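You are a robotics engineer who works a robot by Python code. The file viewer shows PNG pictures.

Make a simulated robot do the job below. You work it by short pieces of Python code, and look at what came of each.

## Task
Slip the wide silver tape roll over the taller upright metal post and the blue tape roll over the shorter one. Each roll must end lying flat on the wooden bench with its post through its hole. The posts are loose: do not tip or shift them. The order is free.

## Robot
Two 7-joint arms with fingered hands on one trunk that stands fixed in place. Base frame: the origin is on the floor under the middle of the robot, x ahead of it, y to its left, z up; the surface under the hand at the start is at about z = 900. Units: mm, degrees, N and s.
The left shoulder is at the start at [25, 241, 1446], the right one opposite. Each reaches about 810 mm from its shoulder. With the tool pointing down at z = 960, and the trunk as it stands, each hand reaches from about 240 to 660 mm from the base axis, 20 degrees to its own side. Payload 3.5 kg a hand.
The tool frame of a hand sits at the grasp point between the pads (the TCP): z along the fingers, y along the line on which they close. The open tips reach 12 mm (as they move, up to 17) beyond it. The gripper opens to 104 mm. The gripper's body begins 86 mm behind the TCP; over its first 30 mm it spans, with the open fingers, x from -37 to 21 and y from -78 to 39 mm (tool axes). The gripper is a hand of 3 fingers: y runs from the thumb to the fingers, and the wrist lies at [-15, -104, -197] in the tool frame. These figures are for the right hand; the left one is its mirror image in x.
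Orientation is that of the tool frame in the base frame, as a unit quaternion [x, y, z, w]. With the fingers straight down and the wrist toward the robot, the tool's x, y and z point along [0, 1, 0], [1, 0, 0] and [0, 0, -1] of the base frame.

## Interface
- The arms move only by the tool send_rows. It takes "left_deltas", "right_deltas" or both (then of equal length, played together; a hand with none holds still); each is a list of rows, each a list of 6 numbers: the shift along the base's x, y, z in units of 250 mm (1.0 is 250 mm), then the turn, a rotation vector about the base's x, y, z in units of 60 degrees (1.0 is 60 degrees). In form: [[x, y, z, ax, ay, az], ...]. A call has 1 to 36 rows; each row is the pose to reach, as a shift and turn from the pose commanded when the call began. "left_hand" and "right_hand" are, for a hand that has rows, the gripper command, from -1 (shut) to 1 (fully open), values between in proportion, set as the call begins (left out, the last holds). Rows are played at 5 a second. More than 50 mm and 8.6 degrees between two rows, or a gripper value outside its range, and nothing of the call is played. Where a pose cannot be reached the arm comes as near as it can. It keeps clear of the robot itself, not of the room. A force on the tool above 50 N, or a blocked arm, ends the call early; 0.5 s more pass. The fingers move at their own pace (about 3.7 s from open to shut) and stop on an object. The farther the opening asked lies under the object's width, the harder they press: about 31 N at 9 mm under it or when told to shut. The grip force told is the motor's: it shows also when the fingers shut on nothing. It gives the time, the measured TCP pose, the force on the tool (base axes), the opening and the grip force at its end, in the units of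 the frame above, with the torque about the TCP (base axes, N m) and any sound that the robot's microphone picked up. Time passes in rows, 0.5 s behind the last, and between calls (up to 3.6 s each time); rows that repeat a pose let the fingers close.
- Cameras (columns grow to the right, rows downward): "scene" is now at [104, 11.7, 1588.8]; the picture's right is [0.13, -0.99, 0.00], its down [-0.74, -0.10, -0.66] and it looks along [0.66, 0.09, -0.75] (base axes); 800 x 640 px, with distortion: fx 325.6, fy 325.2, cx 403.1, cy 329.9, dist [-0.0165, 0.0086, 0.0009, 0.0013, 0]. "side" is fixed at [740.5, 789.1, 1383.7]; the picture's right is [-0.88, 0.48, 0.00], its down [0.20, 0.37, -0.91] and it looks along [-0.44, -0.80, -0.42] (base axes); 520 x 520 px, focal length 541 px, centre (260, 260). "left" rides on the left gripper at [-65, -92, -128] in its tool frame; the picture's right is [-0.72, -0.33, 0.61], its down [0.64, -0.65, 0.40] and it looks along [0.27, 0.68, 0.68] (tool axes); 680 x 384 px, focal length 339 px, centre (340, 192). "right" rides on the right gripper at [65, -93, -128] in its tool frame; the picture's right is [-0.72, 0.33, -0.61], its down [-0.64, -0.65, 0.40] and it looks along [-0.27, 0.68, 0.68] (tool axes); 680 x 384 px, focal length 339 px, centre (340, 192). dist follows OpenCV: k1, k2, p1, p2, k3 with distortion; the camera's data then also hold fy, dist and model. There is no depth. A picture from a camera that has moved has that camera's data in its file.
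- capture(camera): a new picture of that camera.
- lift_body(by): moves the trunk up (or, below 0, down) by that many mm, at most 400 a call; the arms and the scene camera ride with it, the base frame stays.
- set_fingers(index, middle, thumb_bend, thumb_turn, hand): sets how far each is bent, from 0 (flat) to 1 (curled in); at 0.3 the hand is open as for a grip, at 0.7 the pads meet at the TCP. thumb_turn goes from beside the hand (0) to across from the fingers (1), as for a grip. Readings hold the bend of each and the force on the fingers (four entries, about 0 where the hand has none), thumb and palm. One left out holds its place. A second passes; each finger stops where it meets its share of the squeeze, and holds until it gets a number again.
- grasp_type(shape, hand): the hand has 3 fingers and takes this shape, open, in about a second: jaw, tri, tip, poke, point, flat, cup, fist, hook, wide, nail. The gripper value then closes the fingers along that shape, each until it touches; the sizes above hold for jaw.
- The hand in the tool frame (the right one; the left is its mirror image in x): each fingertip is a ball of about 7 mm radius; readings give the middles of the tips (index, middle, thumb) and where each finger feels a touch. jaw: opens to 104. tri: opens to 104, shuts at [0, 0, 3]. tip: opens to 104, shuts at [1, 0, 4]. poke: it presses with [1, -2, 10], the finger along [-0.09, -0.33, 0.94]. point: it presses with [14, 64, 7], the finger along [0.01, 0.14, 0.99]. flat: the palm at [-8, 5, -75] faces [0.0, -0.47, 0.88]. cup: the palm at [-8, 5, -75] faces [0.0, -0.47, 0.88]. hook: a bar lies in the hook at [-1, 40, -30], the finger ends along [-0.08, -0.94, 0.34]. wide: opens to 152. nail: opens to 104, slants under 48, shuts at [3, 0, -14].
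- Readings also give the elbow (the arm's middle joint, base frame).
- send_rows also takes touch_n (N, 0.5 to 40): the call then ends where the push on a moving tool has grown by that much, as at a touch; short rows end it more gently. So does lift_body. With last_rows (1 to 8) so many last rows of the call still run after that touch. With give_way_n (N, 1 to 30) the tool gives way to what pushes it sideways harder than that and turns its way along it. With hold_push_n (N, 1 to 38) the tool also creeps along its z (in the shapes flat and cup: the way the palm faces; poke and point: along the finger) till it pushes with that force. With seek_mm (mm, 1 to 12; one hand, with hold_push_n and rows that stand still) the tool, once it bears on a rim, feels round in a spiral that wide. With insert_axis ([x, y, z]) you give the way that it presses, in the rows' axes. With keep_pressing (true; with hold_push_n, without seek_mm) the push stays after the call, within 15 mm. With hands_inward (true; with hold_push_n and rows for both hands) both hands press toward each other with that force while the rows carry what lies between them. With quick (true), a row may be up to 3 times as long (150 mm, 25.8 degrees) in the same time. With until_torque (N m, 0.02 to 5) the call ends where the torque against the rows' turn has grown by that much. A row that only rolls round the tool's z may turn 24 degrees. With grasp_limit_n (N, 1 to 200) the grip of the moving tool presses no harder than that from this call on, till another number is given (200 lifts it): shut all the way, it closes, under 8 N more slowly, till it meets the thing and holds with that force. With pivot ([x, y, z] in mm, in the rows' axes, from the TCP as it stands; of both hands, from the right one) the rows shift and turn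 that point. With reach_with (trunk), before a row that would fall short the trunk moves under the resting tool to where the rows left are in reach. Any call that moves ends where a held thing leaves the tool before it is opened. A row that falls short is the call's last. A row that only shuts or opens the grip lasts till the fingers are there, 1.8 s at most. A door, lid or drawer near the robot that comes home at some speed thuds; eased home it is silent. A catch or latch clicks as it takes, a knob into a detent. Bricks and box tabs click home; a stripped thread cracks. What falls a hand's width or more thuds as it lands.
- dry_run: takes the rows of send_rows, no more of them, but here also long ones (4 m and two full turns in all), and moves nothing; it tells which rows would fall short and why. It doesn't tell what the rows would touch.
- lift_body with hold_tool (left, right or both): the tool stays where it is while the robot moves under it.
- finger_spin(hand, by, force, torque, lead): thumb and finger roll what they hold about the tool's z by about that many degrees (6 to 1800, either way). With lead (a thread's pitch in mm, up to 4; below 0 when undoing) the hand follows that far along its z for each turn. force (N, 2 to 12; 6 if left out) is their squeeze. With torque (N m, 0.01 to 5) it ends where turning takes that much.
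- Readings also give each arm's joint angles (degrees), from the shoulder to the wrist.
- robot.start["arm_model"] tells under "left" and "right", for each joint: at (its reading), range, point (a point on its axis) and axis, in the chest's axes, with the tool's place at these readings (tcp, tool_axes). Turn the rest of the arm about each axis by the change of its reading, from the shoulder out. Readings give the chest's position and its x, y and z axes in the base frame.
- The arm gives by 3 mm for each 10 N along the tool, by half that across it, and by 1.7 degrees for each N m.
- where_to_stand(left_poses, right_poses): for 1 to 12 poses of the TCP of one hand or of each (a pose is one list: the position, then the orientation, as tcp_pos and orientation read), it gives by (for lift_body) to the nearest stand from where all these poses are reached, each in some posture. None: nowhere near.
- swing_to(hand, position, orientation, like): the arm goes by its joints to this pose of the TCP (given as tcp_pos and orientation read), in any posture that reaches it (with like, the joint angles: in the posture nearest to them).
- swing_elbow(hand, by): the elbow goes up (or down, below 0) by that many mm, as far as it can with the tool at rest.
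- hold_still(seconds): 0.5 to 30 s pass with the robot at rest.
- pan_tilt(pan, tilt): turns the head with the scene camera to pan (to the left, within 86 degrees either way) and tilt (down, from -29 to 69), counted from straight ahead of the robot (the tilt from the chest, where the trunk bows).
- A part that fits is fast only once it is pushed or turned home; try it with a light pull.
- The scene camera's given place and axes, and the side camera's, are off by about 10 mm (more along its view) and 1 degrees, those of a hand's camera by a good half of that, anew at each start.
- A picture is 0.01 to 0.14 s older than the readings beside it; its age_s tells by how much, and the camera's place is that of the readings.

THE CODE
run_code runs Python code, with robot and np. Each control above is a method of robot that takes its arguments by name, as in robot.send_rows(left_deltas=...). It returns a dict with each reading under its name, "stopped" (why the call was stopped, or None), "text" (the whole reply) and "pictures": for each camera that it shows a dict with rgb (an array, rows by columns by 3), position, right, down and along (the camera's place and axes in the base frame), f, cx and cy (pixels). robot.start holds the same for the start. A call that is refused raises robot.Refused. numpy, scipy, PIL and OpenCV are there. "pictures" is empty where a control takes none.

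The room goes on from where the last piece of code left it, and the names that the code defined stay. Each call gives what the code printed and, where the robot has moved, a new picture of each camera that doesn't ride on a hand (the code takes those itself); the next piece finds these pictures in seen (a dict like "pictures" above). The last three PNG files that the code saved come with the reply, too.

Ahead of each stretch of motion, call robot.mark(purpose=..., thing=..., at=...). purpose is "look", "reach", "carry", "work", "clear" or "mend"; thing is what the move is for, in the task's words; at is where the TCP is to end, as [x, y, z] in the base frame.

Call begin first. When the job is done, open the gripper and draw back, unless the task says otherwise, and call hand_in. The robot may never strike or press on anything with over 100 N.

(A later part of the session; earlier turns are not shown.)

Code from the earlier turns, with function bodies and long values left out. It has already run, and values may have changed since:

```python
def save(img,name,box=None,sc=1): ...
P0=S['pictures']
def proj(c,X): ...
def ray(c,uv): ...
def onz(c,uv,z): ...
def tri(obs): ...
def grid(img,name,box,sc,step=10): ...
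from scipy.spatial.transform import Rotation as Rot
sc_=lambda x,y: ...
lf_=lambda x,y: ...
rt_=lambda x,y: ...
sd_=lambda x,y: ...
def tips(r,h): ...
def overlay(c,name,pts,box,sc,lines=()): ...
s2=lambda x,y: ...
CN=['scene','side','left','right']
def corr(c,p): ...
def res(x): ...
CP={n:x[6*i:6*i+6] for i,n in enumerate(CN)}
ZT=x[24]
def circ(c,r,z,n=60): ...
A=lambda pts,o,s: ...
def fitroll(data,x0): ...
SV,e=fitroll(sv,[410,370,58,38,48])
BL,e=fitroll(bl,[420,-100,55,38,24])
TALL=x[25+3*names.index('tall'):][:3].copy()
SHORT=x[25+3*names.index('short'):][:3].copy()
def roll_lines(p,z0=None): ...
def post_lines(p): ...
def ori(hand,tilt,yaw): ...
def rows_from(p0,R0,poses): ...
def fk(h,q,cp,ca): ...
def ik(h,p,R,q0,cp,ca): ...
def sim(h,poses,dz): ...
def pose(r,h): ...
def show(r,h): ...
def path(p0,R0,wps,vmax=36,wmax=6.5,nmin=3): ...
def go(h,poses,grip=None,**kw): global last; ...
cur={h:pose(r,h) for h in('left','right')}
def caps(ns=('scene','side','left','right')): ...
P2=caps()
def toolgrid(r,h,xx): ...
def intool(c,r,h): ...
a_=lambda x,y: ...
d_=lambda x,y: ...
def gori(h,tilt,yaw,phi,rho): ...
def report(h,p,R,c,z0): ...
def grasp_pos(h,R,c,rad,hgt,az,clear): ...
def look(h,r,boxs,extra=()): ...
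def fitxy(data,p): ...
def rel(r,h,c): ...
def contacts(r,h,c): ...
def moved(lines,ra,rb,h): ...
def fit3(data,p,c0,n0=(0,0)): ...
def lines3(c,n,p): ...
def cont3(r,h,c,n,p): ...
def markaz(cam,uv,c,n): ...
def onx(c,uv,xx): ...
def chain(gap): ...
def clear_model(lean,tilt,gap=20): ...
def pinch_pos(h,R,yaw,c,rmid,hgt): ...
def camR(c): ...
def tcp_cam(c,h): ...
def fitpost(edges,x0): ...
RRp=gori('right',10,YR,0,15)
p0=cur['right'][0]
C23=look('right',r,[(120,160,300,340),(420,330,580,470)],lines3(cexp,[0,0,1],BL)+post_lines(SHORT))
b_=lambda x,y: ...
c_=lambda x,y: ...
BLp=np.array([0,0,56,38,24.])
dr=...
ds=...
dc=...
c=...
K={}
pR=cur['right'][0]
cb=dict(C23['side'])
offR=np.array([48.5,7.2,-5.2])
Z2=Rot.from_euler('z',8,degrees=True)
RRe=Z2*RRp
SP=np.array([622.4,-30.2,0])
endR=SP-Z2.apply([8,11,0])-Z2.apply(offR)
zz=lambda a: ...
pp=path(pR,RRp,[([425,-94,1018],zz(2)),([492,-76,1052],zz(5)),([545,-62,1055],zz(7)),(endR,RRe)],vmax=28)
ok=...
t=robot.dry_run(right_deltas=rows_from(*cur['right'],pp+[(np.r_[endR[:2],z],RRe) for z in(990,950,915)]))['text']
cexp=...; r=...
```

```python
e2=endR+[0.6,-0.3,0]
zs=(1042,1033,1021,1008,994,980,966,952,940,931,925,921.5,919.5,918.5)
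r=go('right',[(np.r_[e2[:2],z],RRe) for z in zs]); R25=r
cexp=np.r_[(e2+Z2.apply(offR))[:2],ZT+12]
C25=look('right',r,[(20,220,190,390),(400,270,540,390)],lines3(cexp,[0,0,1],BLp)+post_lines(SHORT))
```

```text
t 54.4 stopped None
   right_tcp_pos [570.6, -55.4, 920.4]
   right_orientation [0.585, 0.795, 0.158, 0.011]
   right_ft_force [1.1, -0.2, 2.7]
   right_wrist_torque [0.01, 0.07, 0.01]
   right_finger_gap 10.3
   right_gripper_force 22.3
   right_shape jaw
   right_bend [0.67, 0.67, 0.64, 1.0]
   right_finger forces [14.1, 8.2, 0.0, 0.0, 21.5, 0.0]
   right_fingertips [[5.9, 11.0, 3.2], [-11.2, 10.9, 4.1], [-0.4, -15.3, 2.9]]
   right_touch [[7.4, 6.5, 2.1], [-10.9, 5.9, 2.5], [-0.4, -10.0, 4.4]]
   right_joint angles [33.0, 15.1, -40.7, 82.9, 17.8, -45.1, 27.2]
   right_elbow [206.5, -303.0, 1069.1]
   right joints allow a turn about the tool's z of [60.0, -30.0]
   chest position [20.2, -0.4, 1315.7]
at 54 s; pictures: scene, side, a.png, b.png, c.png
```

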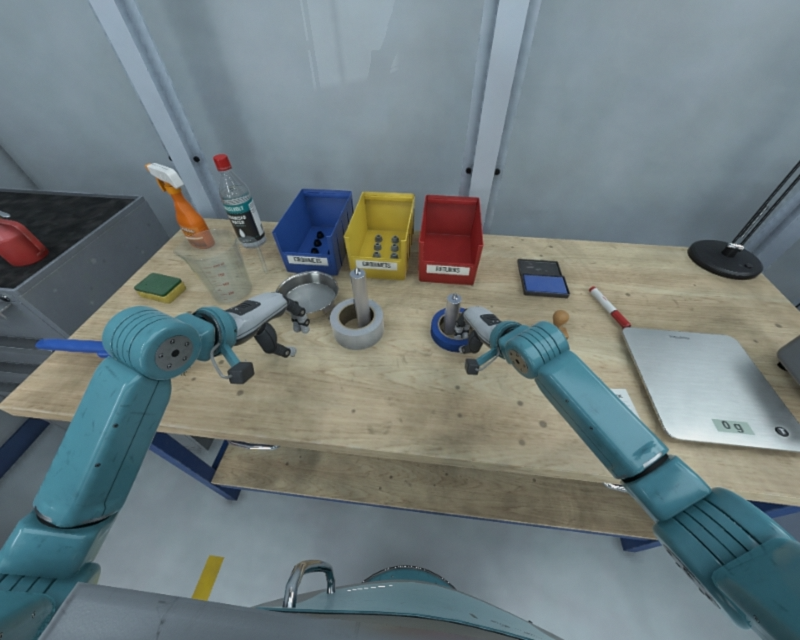

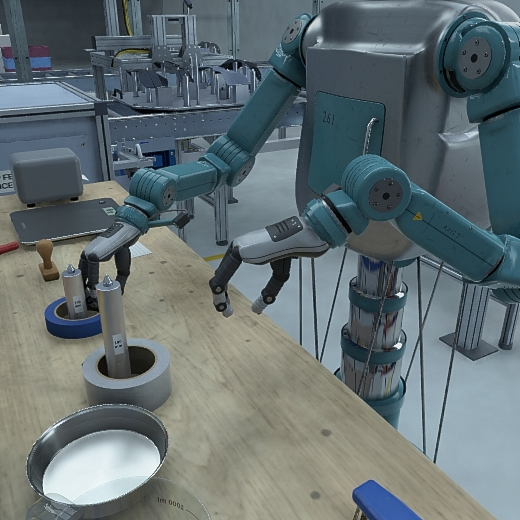

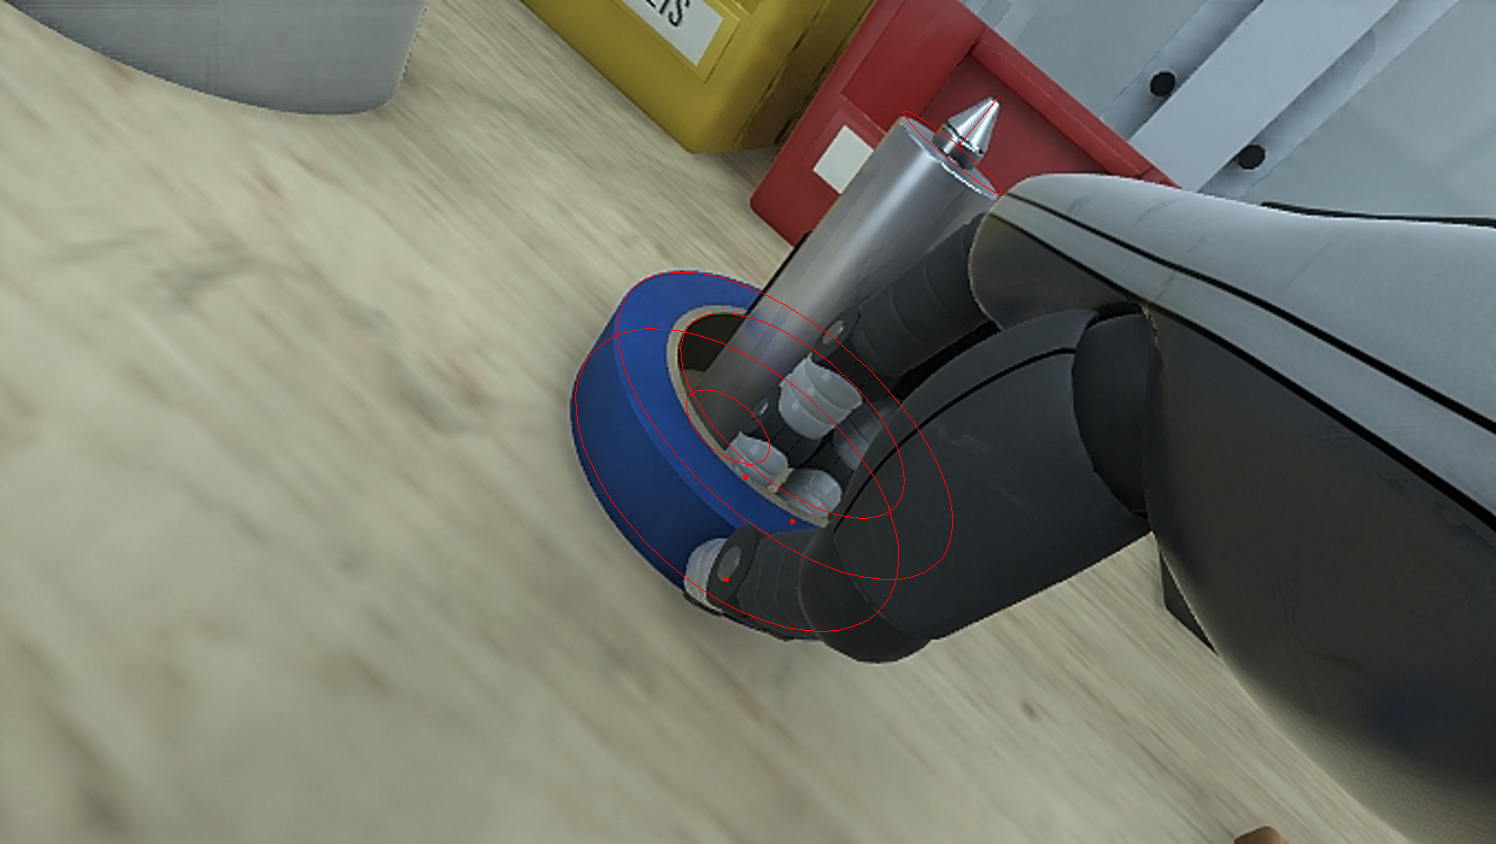

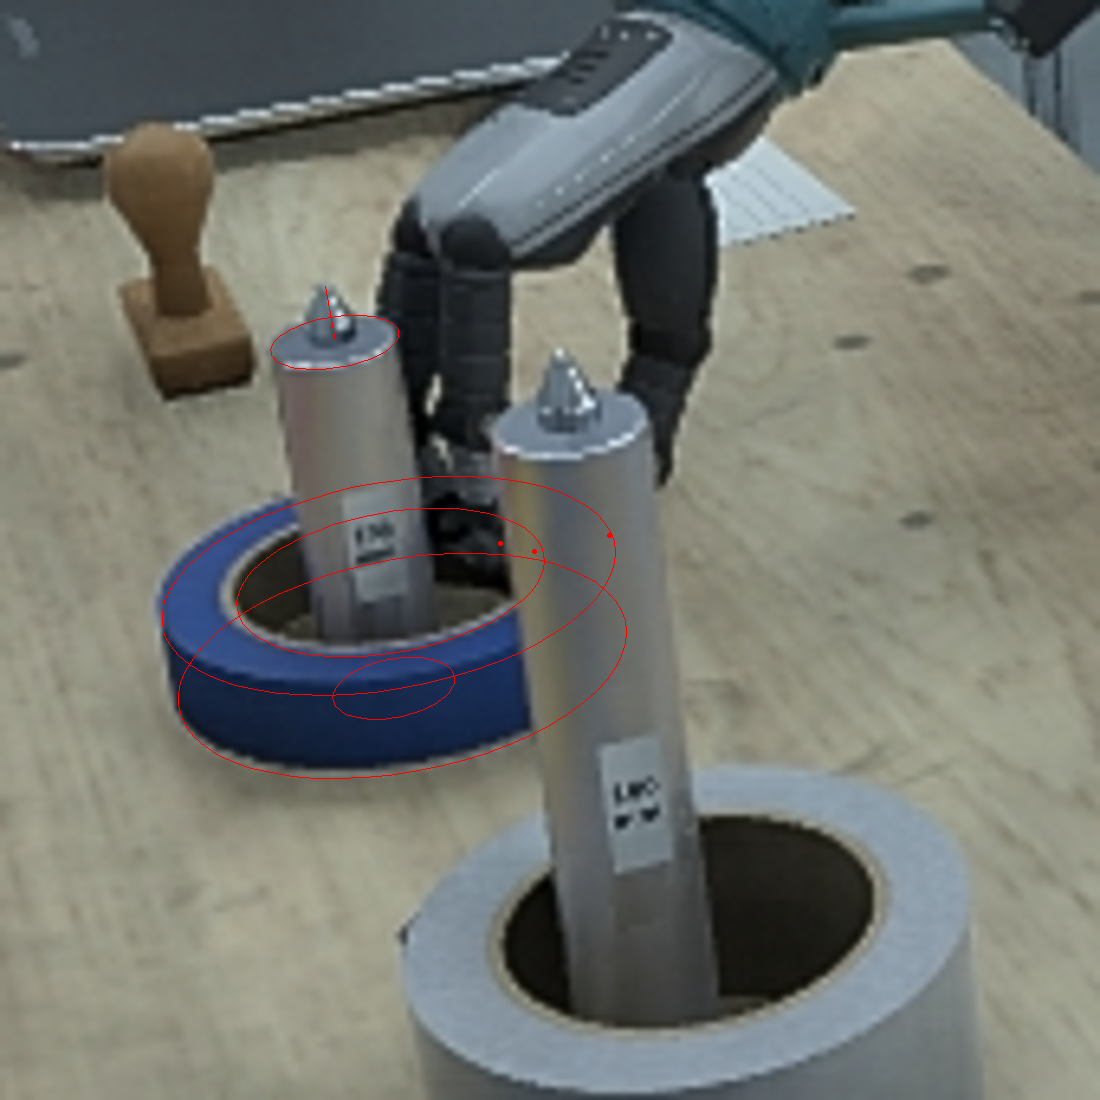

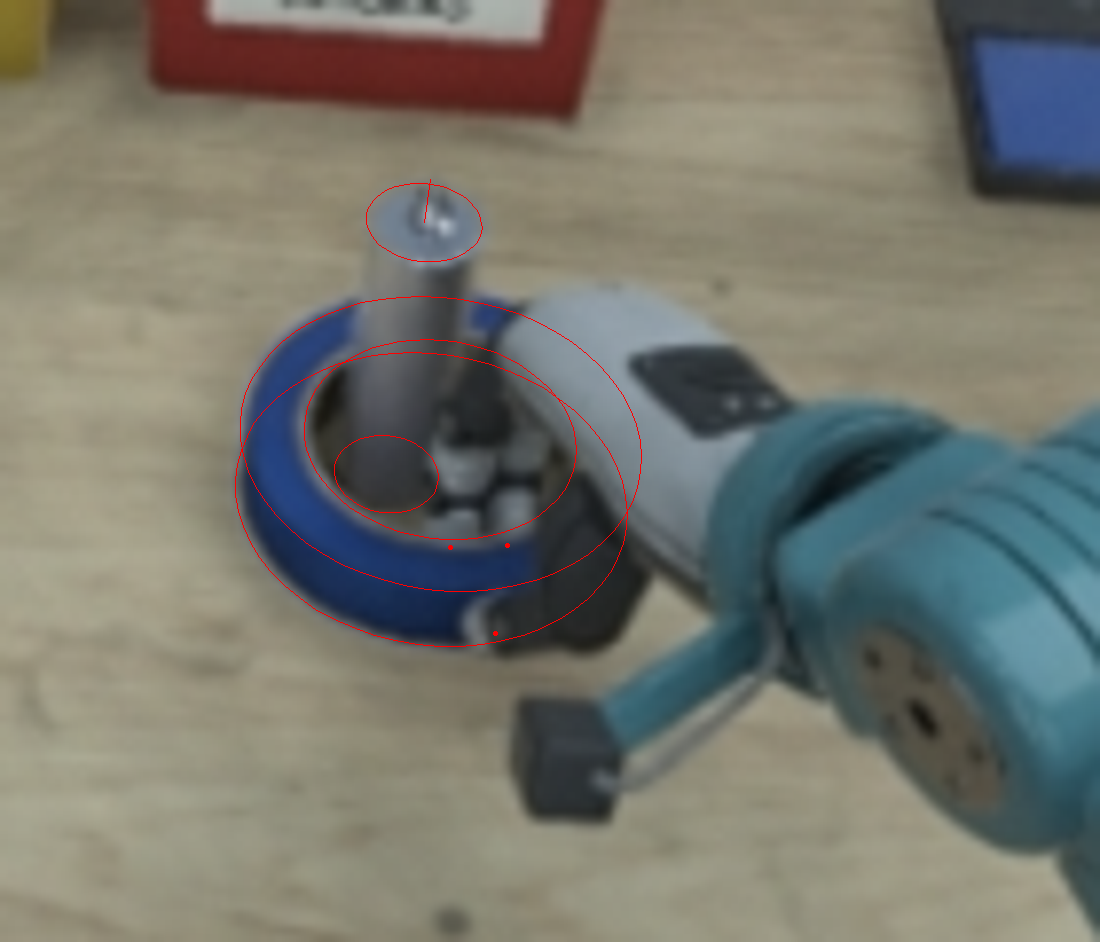

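```python
p0=cur['right'][0]
robot.mark(purpose='clear',thing='blue tape roll',at=[round(float(v)) for v in p0+[-125,-100,115]])
r=go('right',[cur['right']],grip=-0.48)
if r['stopped'] is None and max(r['right_finger forces'])<1:
    ds_=[[-.3,-.8,4],[-.7,-1.5,13],[-2,-2,25],[-9,-6,38],[-21,-14,51],[-35,-24,62]]
    r=go('right',[(p0+d,RRe) for d in ds_])
    if r['stopped'] is None:
        pp=path(*cur['right'],[(p0+[-125,-100,115],RRe)],vmax=14)
        rows=[list(map(float,q)) for q in rows_from(*cur['right'],pp)]
        r=robot.send_rows(right_deltas=rows,left_deltas=[[0.]*6]*len(rows),right_hand=1,left_hand=0.37); cur['right']=pp[-1]
        show(r,'right'); show(r,'left')
R26=r
Pn=caps(); C26={n:corr(Pn[n],CP[n]) for n in CN}
Lf=lines3(cexp,[0,0,1],BLp)+lines3(np.array([601,175.5,ZT+24.2]),[0,0,1],SV)+post_lines(TALL)+post_lines(SHORT)
overlay(C26['side'],'a.png',[],(20,240,220,440),5.5,Lf)
save(np.hstack([np.clip(np.abs(Pn['side']['rgb'].astype(int)-P0['side']['rgb'])*3,0,255),np.clip(np.abs(Pn['scene']['rgb'].astype(int)-P2['scene']['rgb'])*3,0,255)[40:560]]),'b.png',None,1.2)
save(np.vstack([Pn['left']['rgb'],Pn['right']['rgb']]),'c.png',None,1.6)
```

```text
t 56.5 stopped None
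   right_tcp_pos [570.4, -55.6, 920.5]
   right_orientation [0.586, 0.795, 0.156, 0.011]
   right_ft_force [0.2, -0.7, -0.3]
   right_mean force [0.11, -0.05, 0.38]
   right_wrist_torque [-0.01, 0.01, -0.02]
   right_finger_gap 25.2
   right_gripper_force 0.0
   right_shape jaw
   right_bend [0.59, 0.6, 0.59, 1.0]
   right_finger forces [0.1, 0.1, 0.0, 0.0, 0.0, 0.1]
   right_fingertips [[6.4, 20.8, 4.2], [-11.4, 19.6, 3.7], [0.1, -21.6, 3.6]]
   right_joint angles [33.0, 15.1, -40.7, 83.0, 17.7, -45.3, 27.3]
   right_elbow [206.5, -303.0, 1069.1]
   right joints allow a turn about the tool's z of [60.0, -90.0]
   chest position [20.4, -0.4, 1315.6]
t 58.1 stopped None
   right_tcp_pos [535.3, -78.6, 980.6]
   right_orientation [0.586, 0.794, 0.158, 0.012]
   right_ft_force [0.1, 0.3, 0.2]
   right_wrist_torque [0.01, -0.04, 0.0]
   right_finger_gap 26.1
   right_gripper_force 0.1
   right_shape jaw
   right_bend [0.59, 0.6, 0.6, 1.0]
   right_finger forces [0.0, 0.1, 0.0, 0.0, 0.0, 0.1]
   right_fingertips [[6.4, 20.8, 4.2], [-11.4, 19.6, 3.7], [0.1, -21.6, 3.6]]
   right_joint angles [30.2, 21.8, -37.6, 102.0, 19.7, -57.9, 29.9]
   right_elbow [192.0, -335.5, 1068.1]
   right joints allow a turn about the tool's z of [80.0, -150.0]
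   chest position [20.4, -0.4, 1315.6]
t 60.7 stopped None
   right_tcp_pos [445.8, -156.5, 1034.8]
   right_orientation [0.586, 0.794, 0.159, 0.011]
   right_ft_force [-0.4, 0.2, 0.8]
   right_wrist_torque [0.03, 0.0, 0.01]
   right_finger_gap 95.0
   right_gripper_force 0.2
   right_shape jaw
   right_bend [0.31, 0.31, 0.35, 0.97]
   right_finger forces [0.1, 0.0, 0.0, 0.1, 0.0, 0.0]
   right_fingertips [[5.3, 59.2, 2.9], [-11.2, 57.8, 4.0], [1.7, -58.6, 1.1]]
   right_joint angles [17.9, 40.3, -26.9, 129.7, 28.3, -65.8, 34.6]
   right_elbow [128.8, -421.2, 1089.6]
   right joints allow a turn about the tool's z of [70.0, -220.0]
   chest position [20.3, -0.5, 1315.6]
t 60.7 stopped None
   left_tcp_pos [458.3, 241.6, 1029.3]
   left_orientation [0.765, 0.623, 0.024, 0.16]
   left_ft_force [0.3, -0.3, -0.6]
   left_wrist_torque [0.0, 0.03, -0.01]
   left_finger_gap 103.6
   left_gripper_force 0.1
   left_shape wide
   left_bend [0.32, 0.3, 0.3, 0.97]
   left_finger forces [0.1, 0.0, 0.1, 0.0, 0.1, 0.0]
   left_fingertips [[-6.8, 53.5, 4.2], [11.0, 59.2, 3.3], [-0.5, -59.5, 2.2]]
   left_joint angles [5.6, 28.4, -0.1, 126.5, 34.7, -70.0, 11.7]
   left_elbow [78.7, 384.9, 1052.7]
   left joints allow a turn about the tool's z of [210.0, -90.0]
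   chest position [20.3, -0.5, 1315.6]
at 63 s; pictures: scene, side, a.png, b.png, c.png
```

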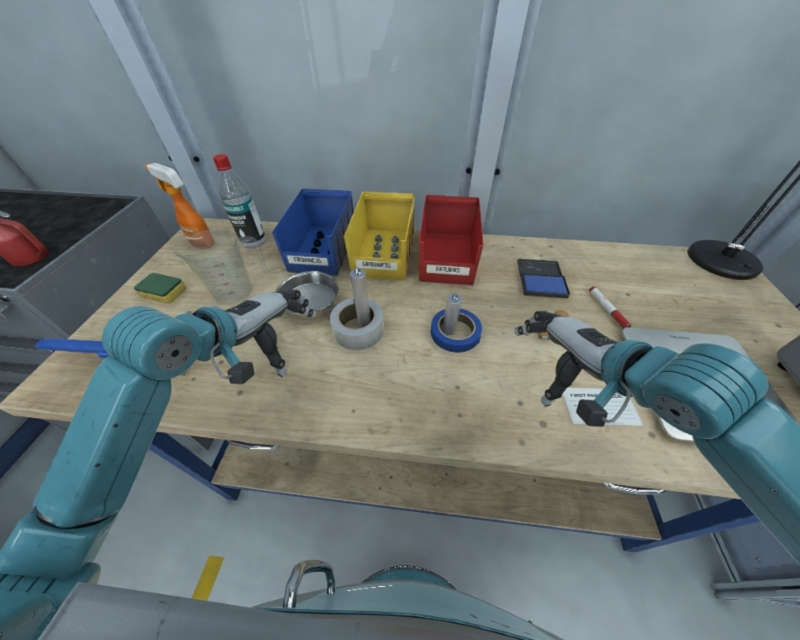

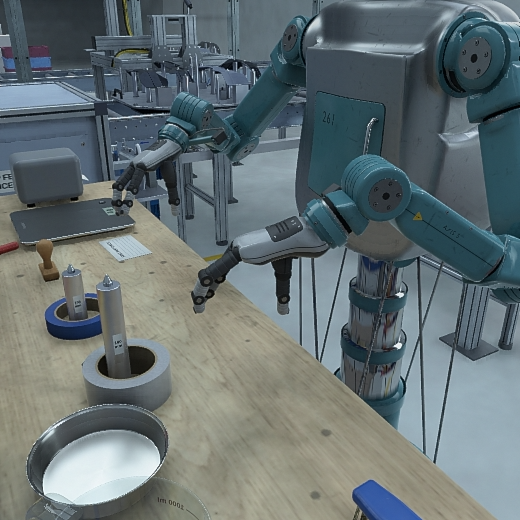

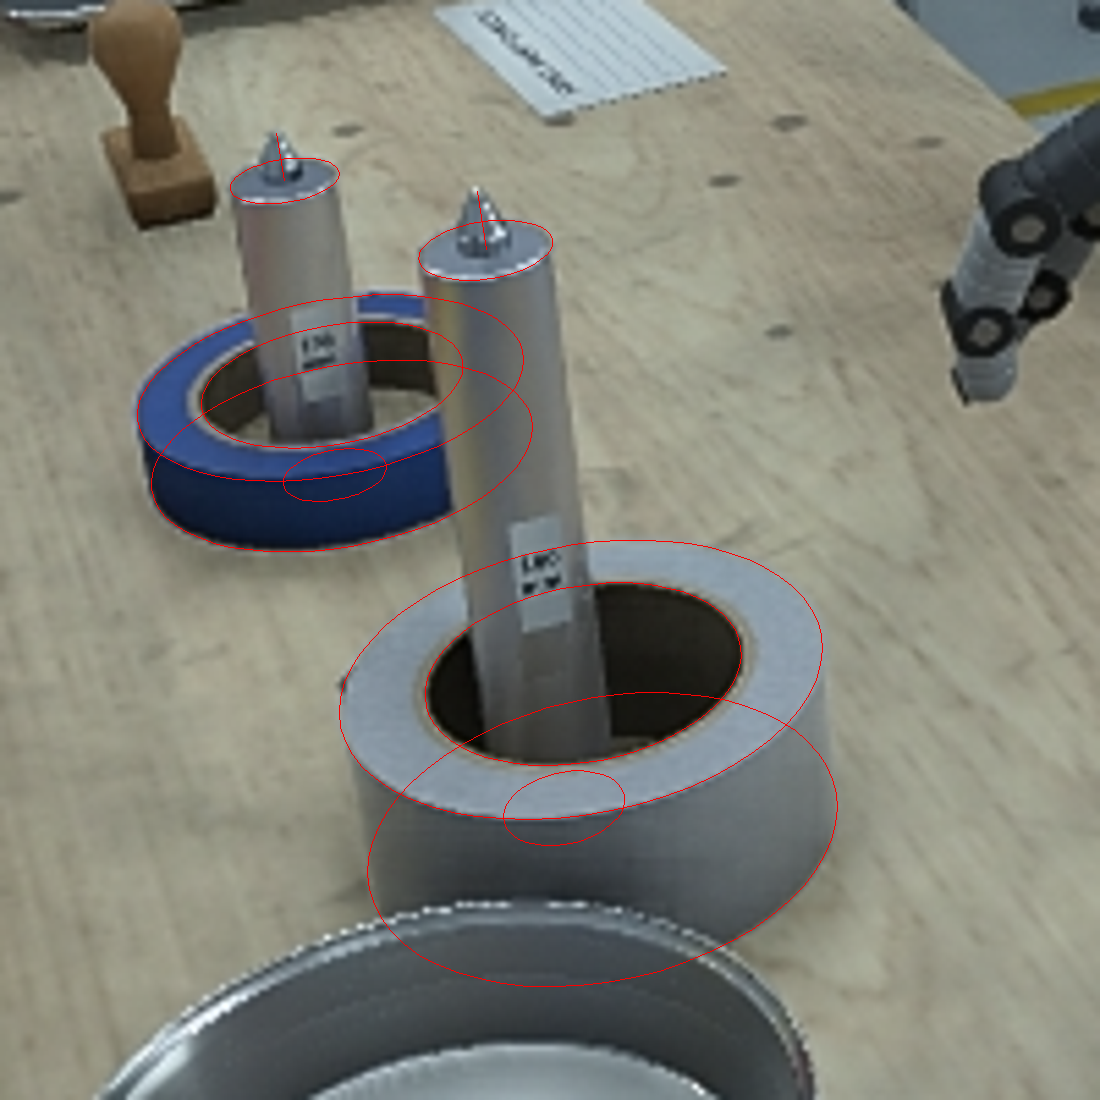

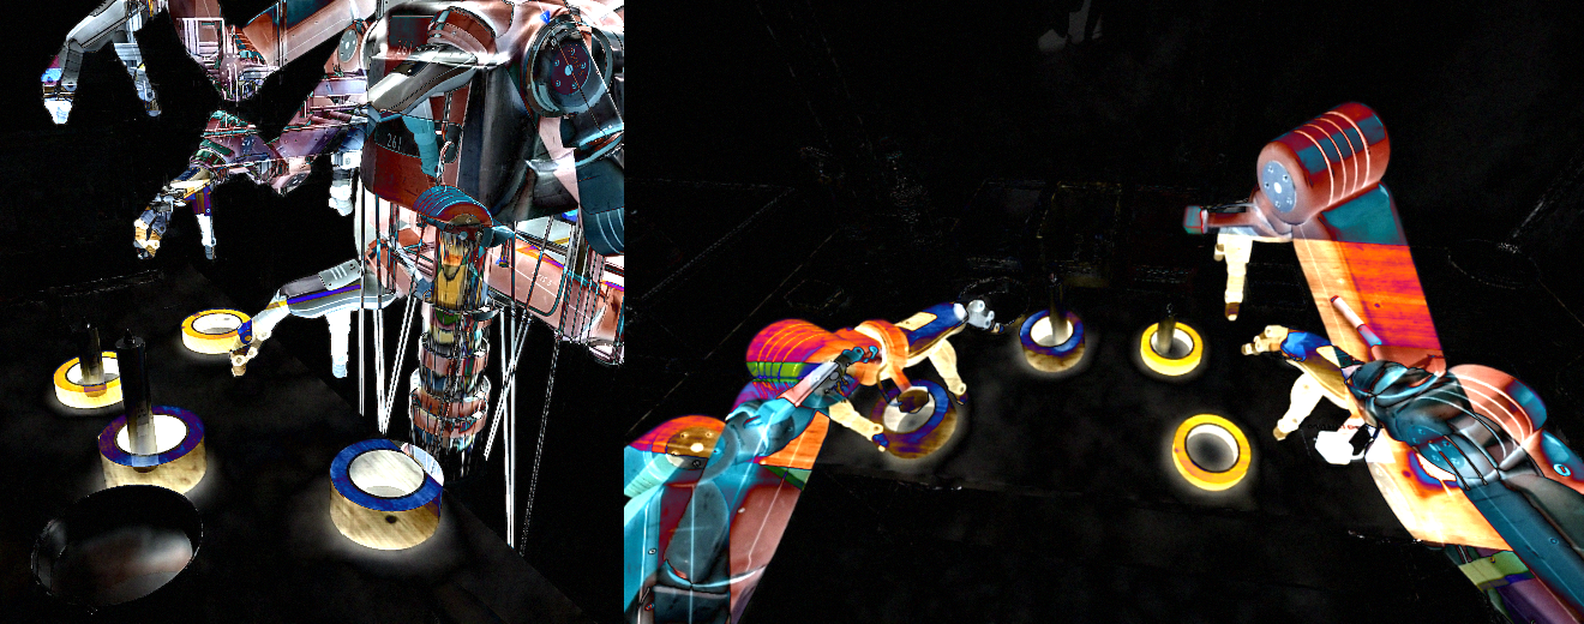

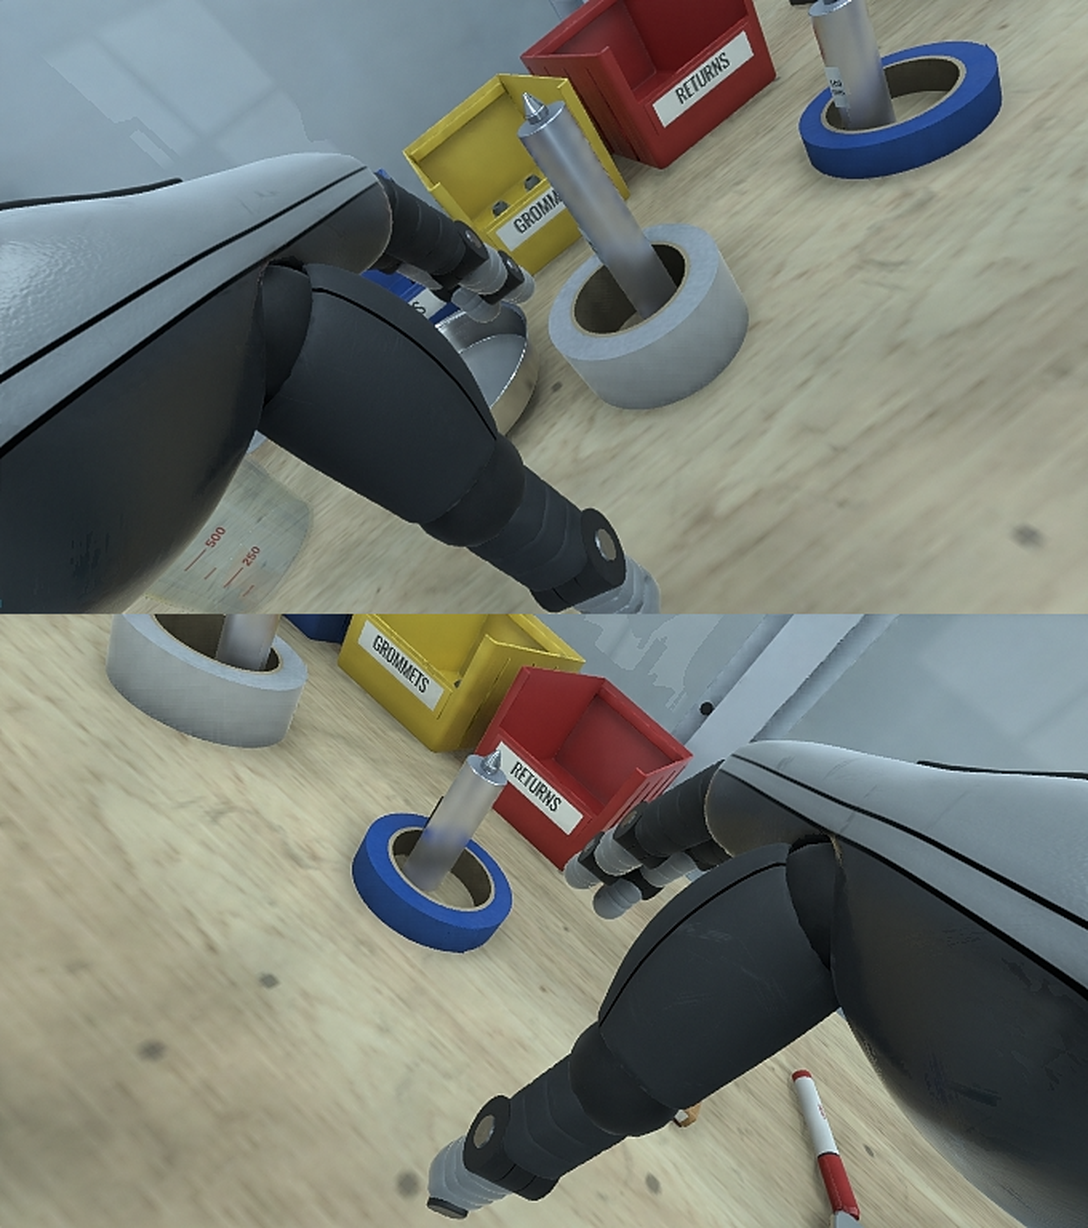

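Request:
hand_in()

```text
Handed in.
```

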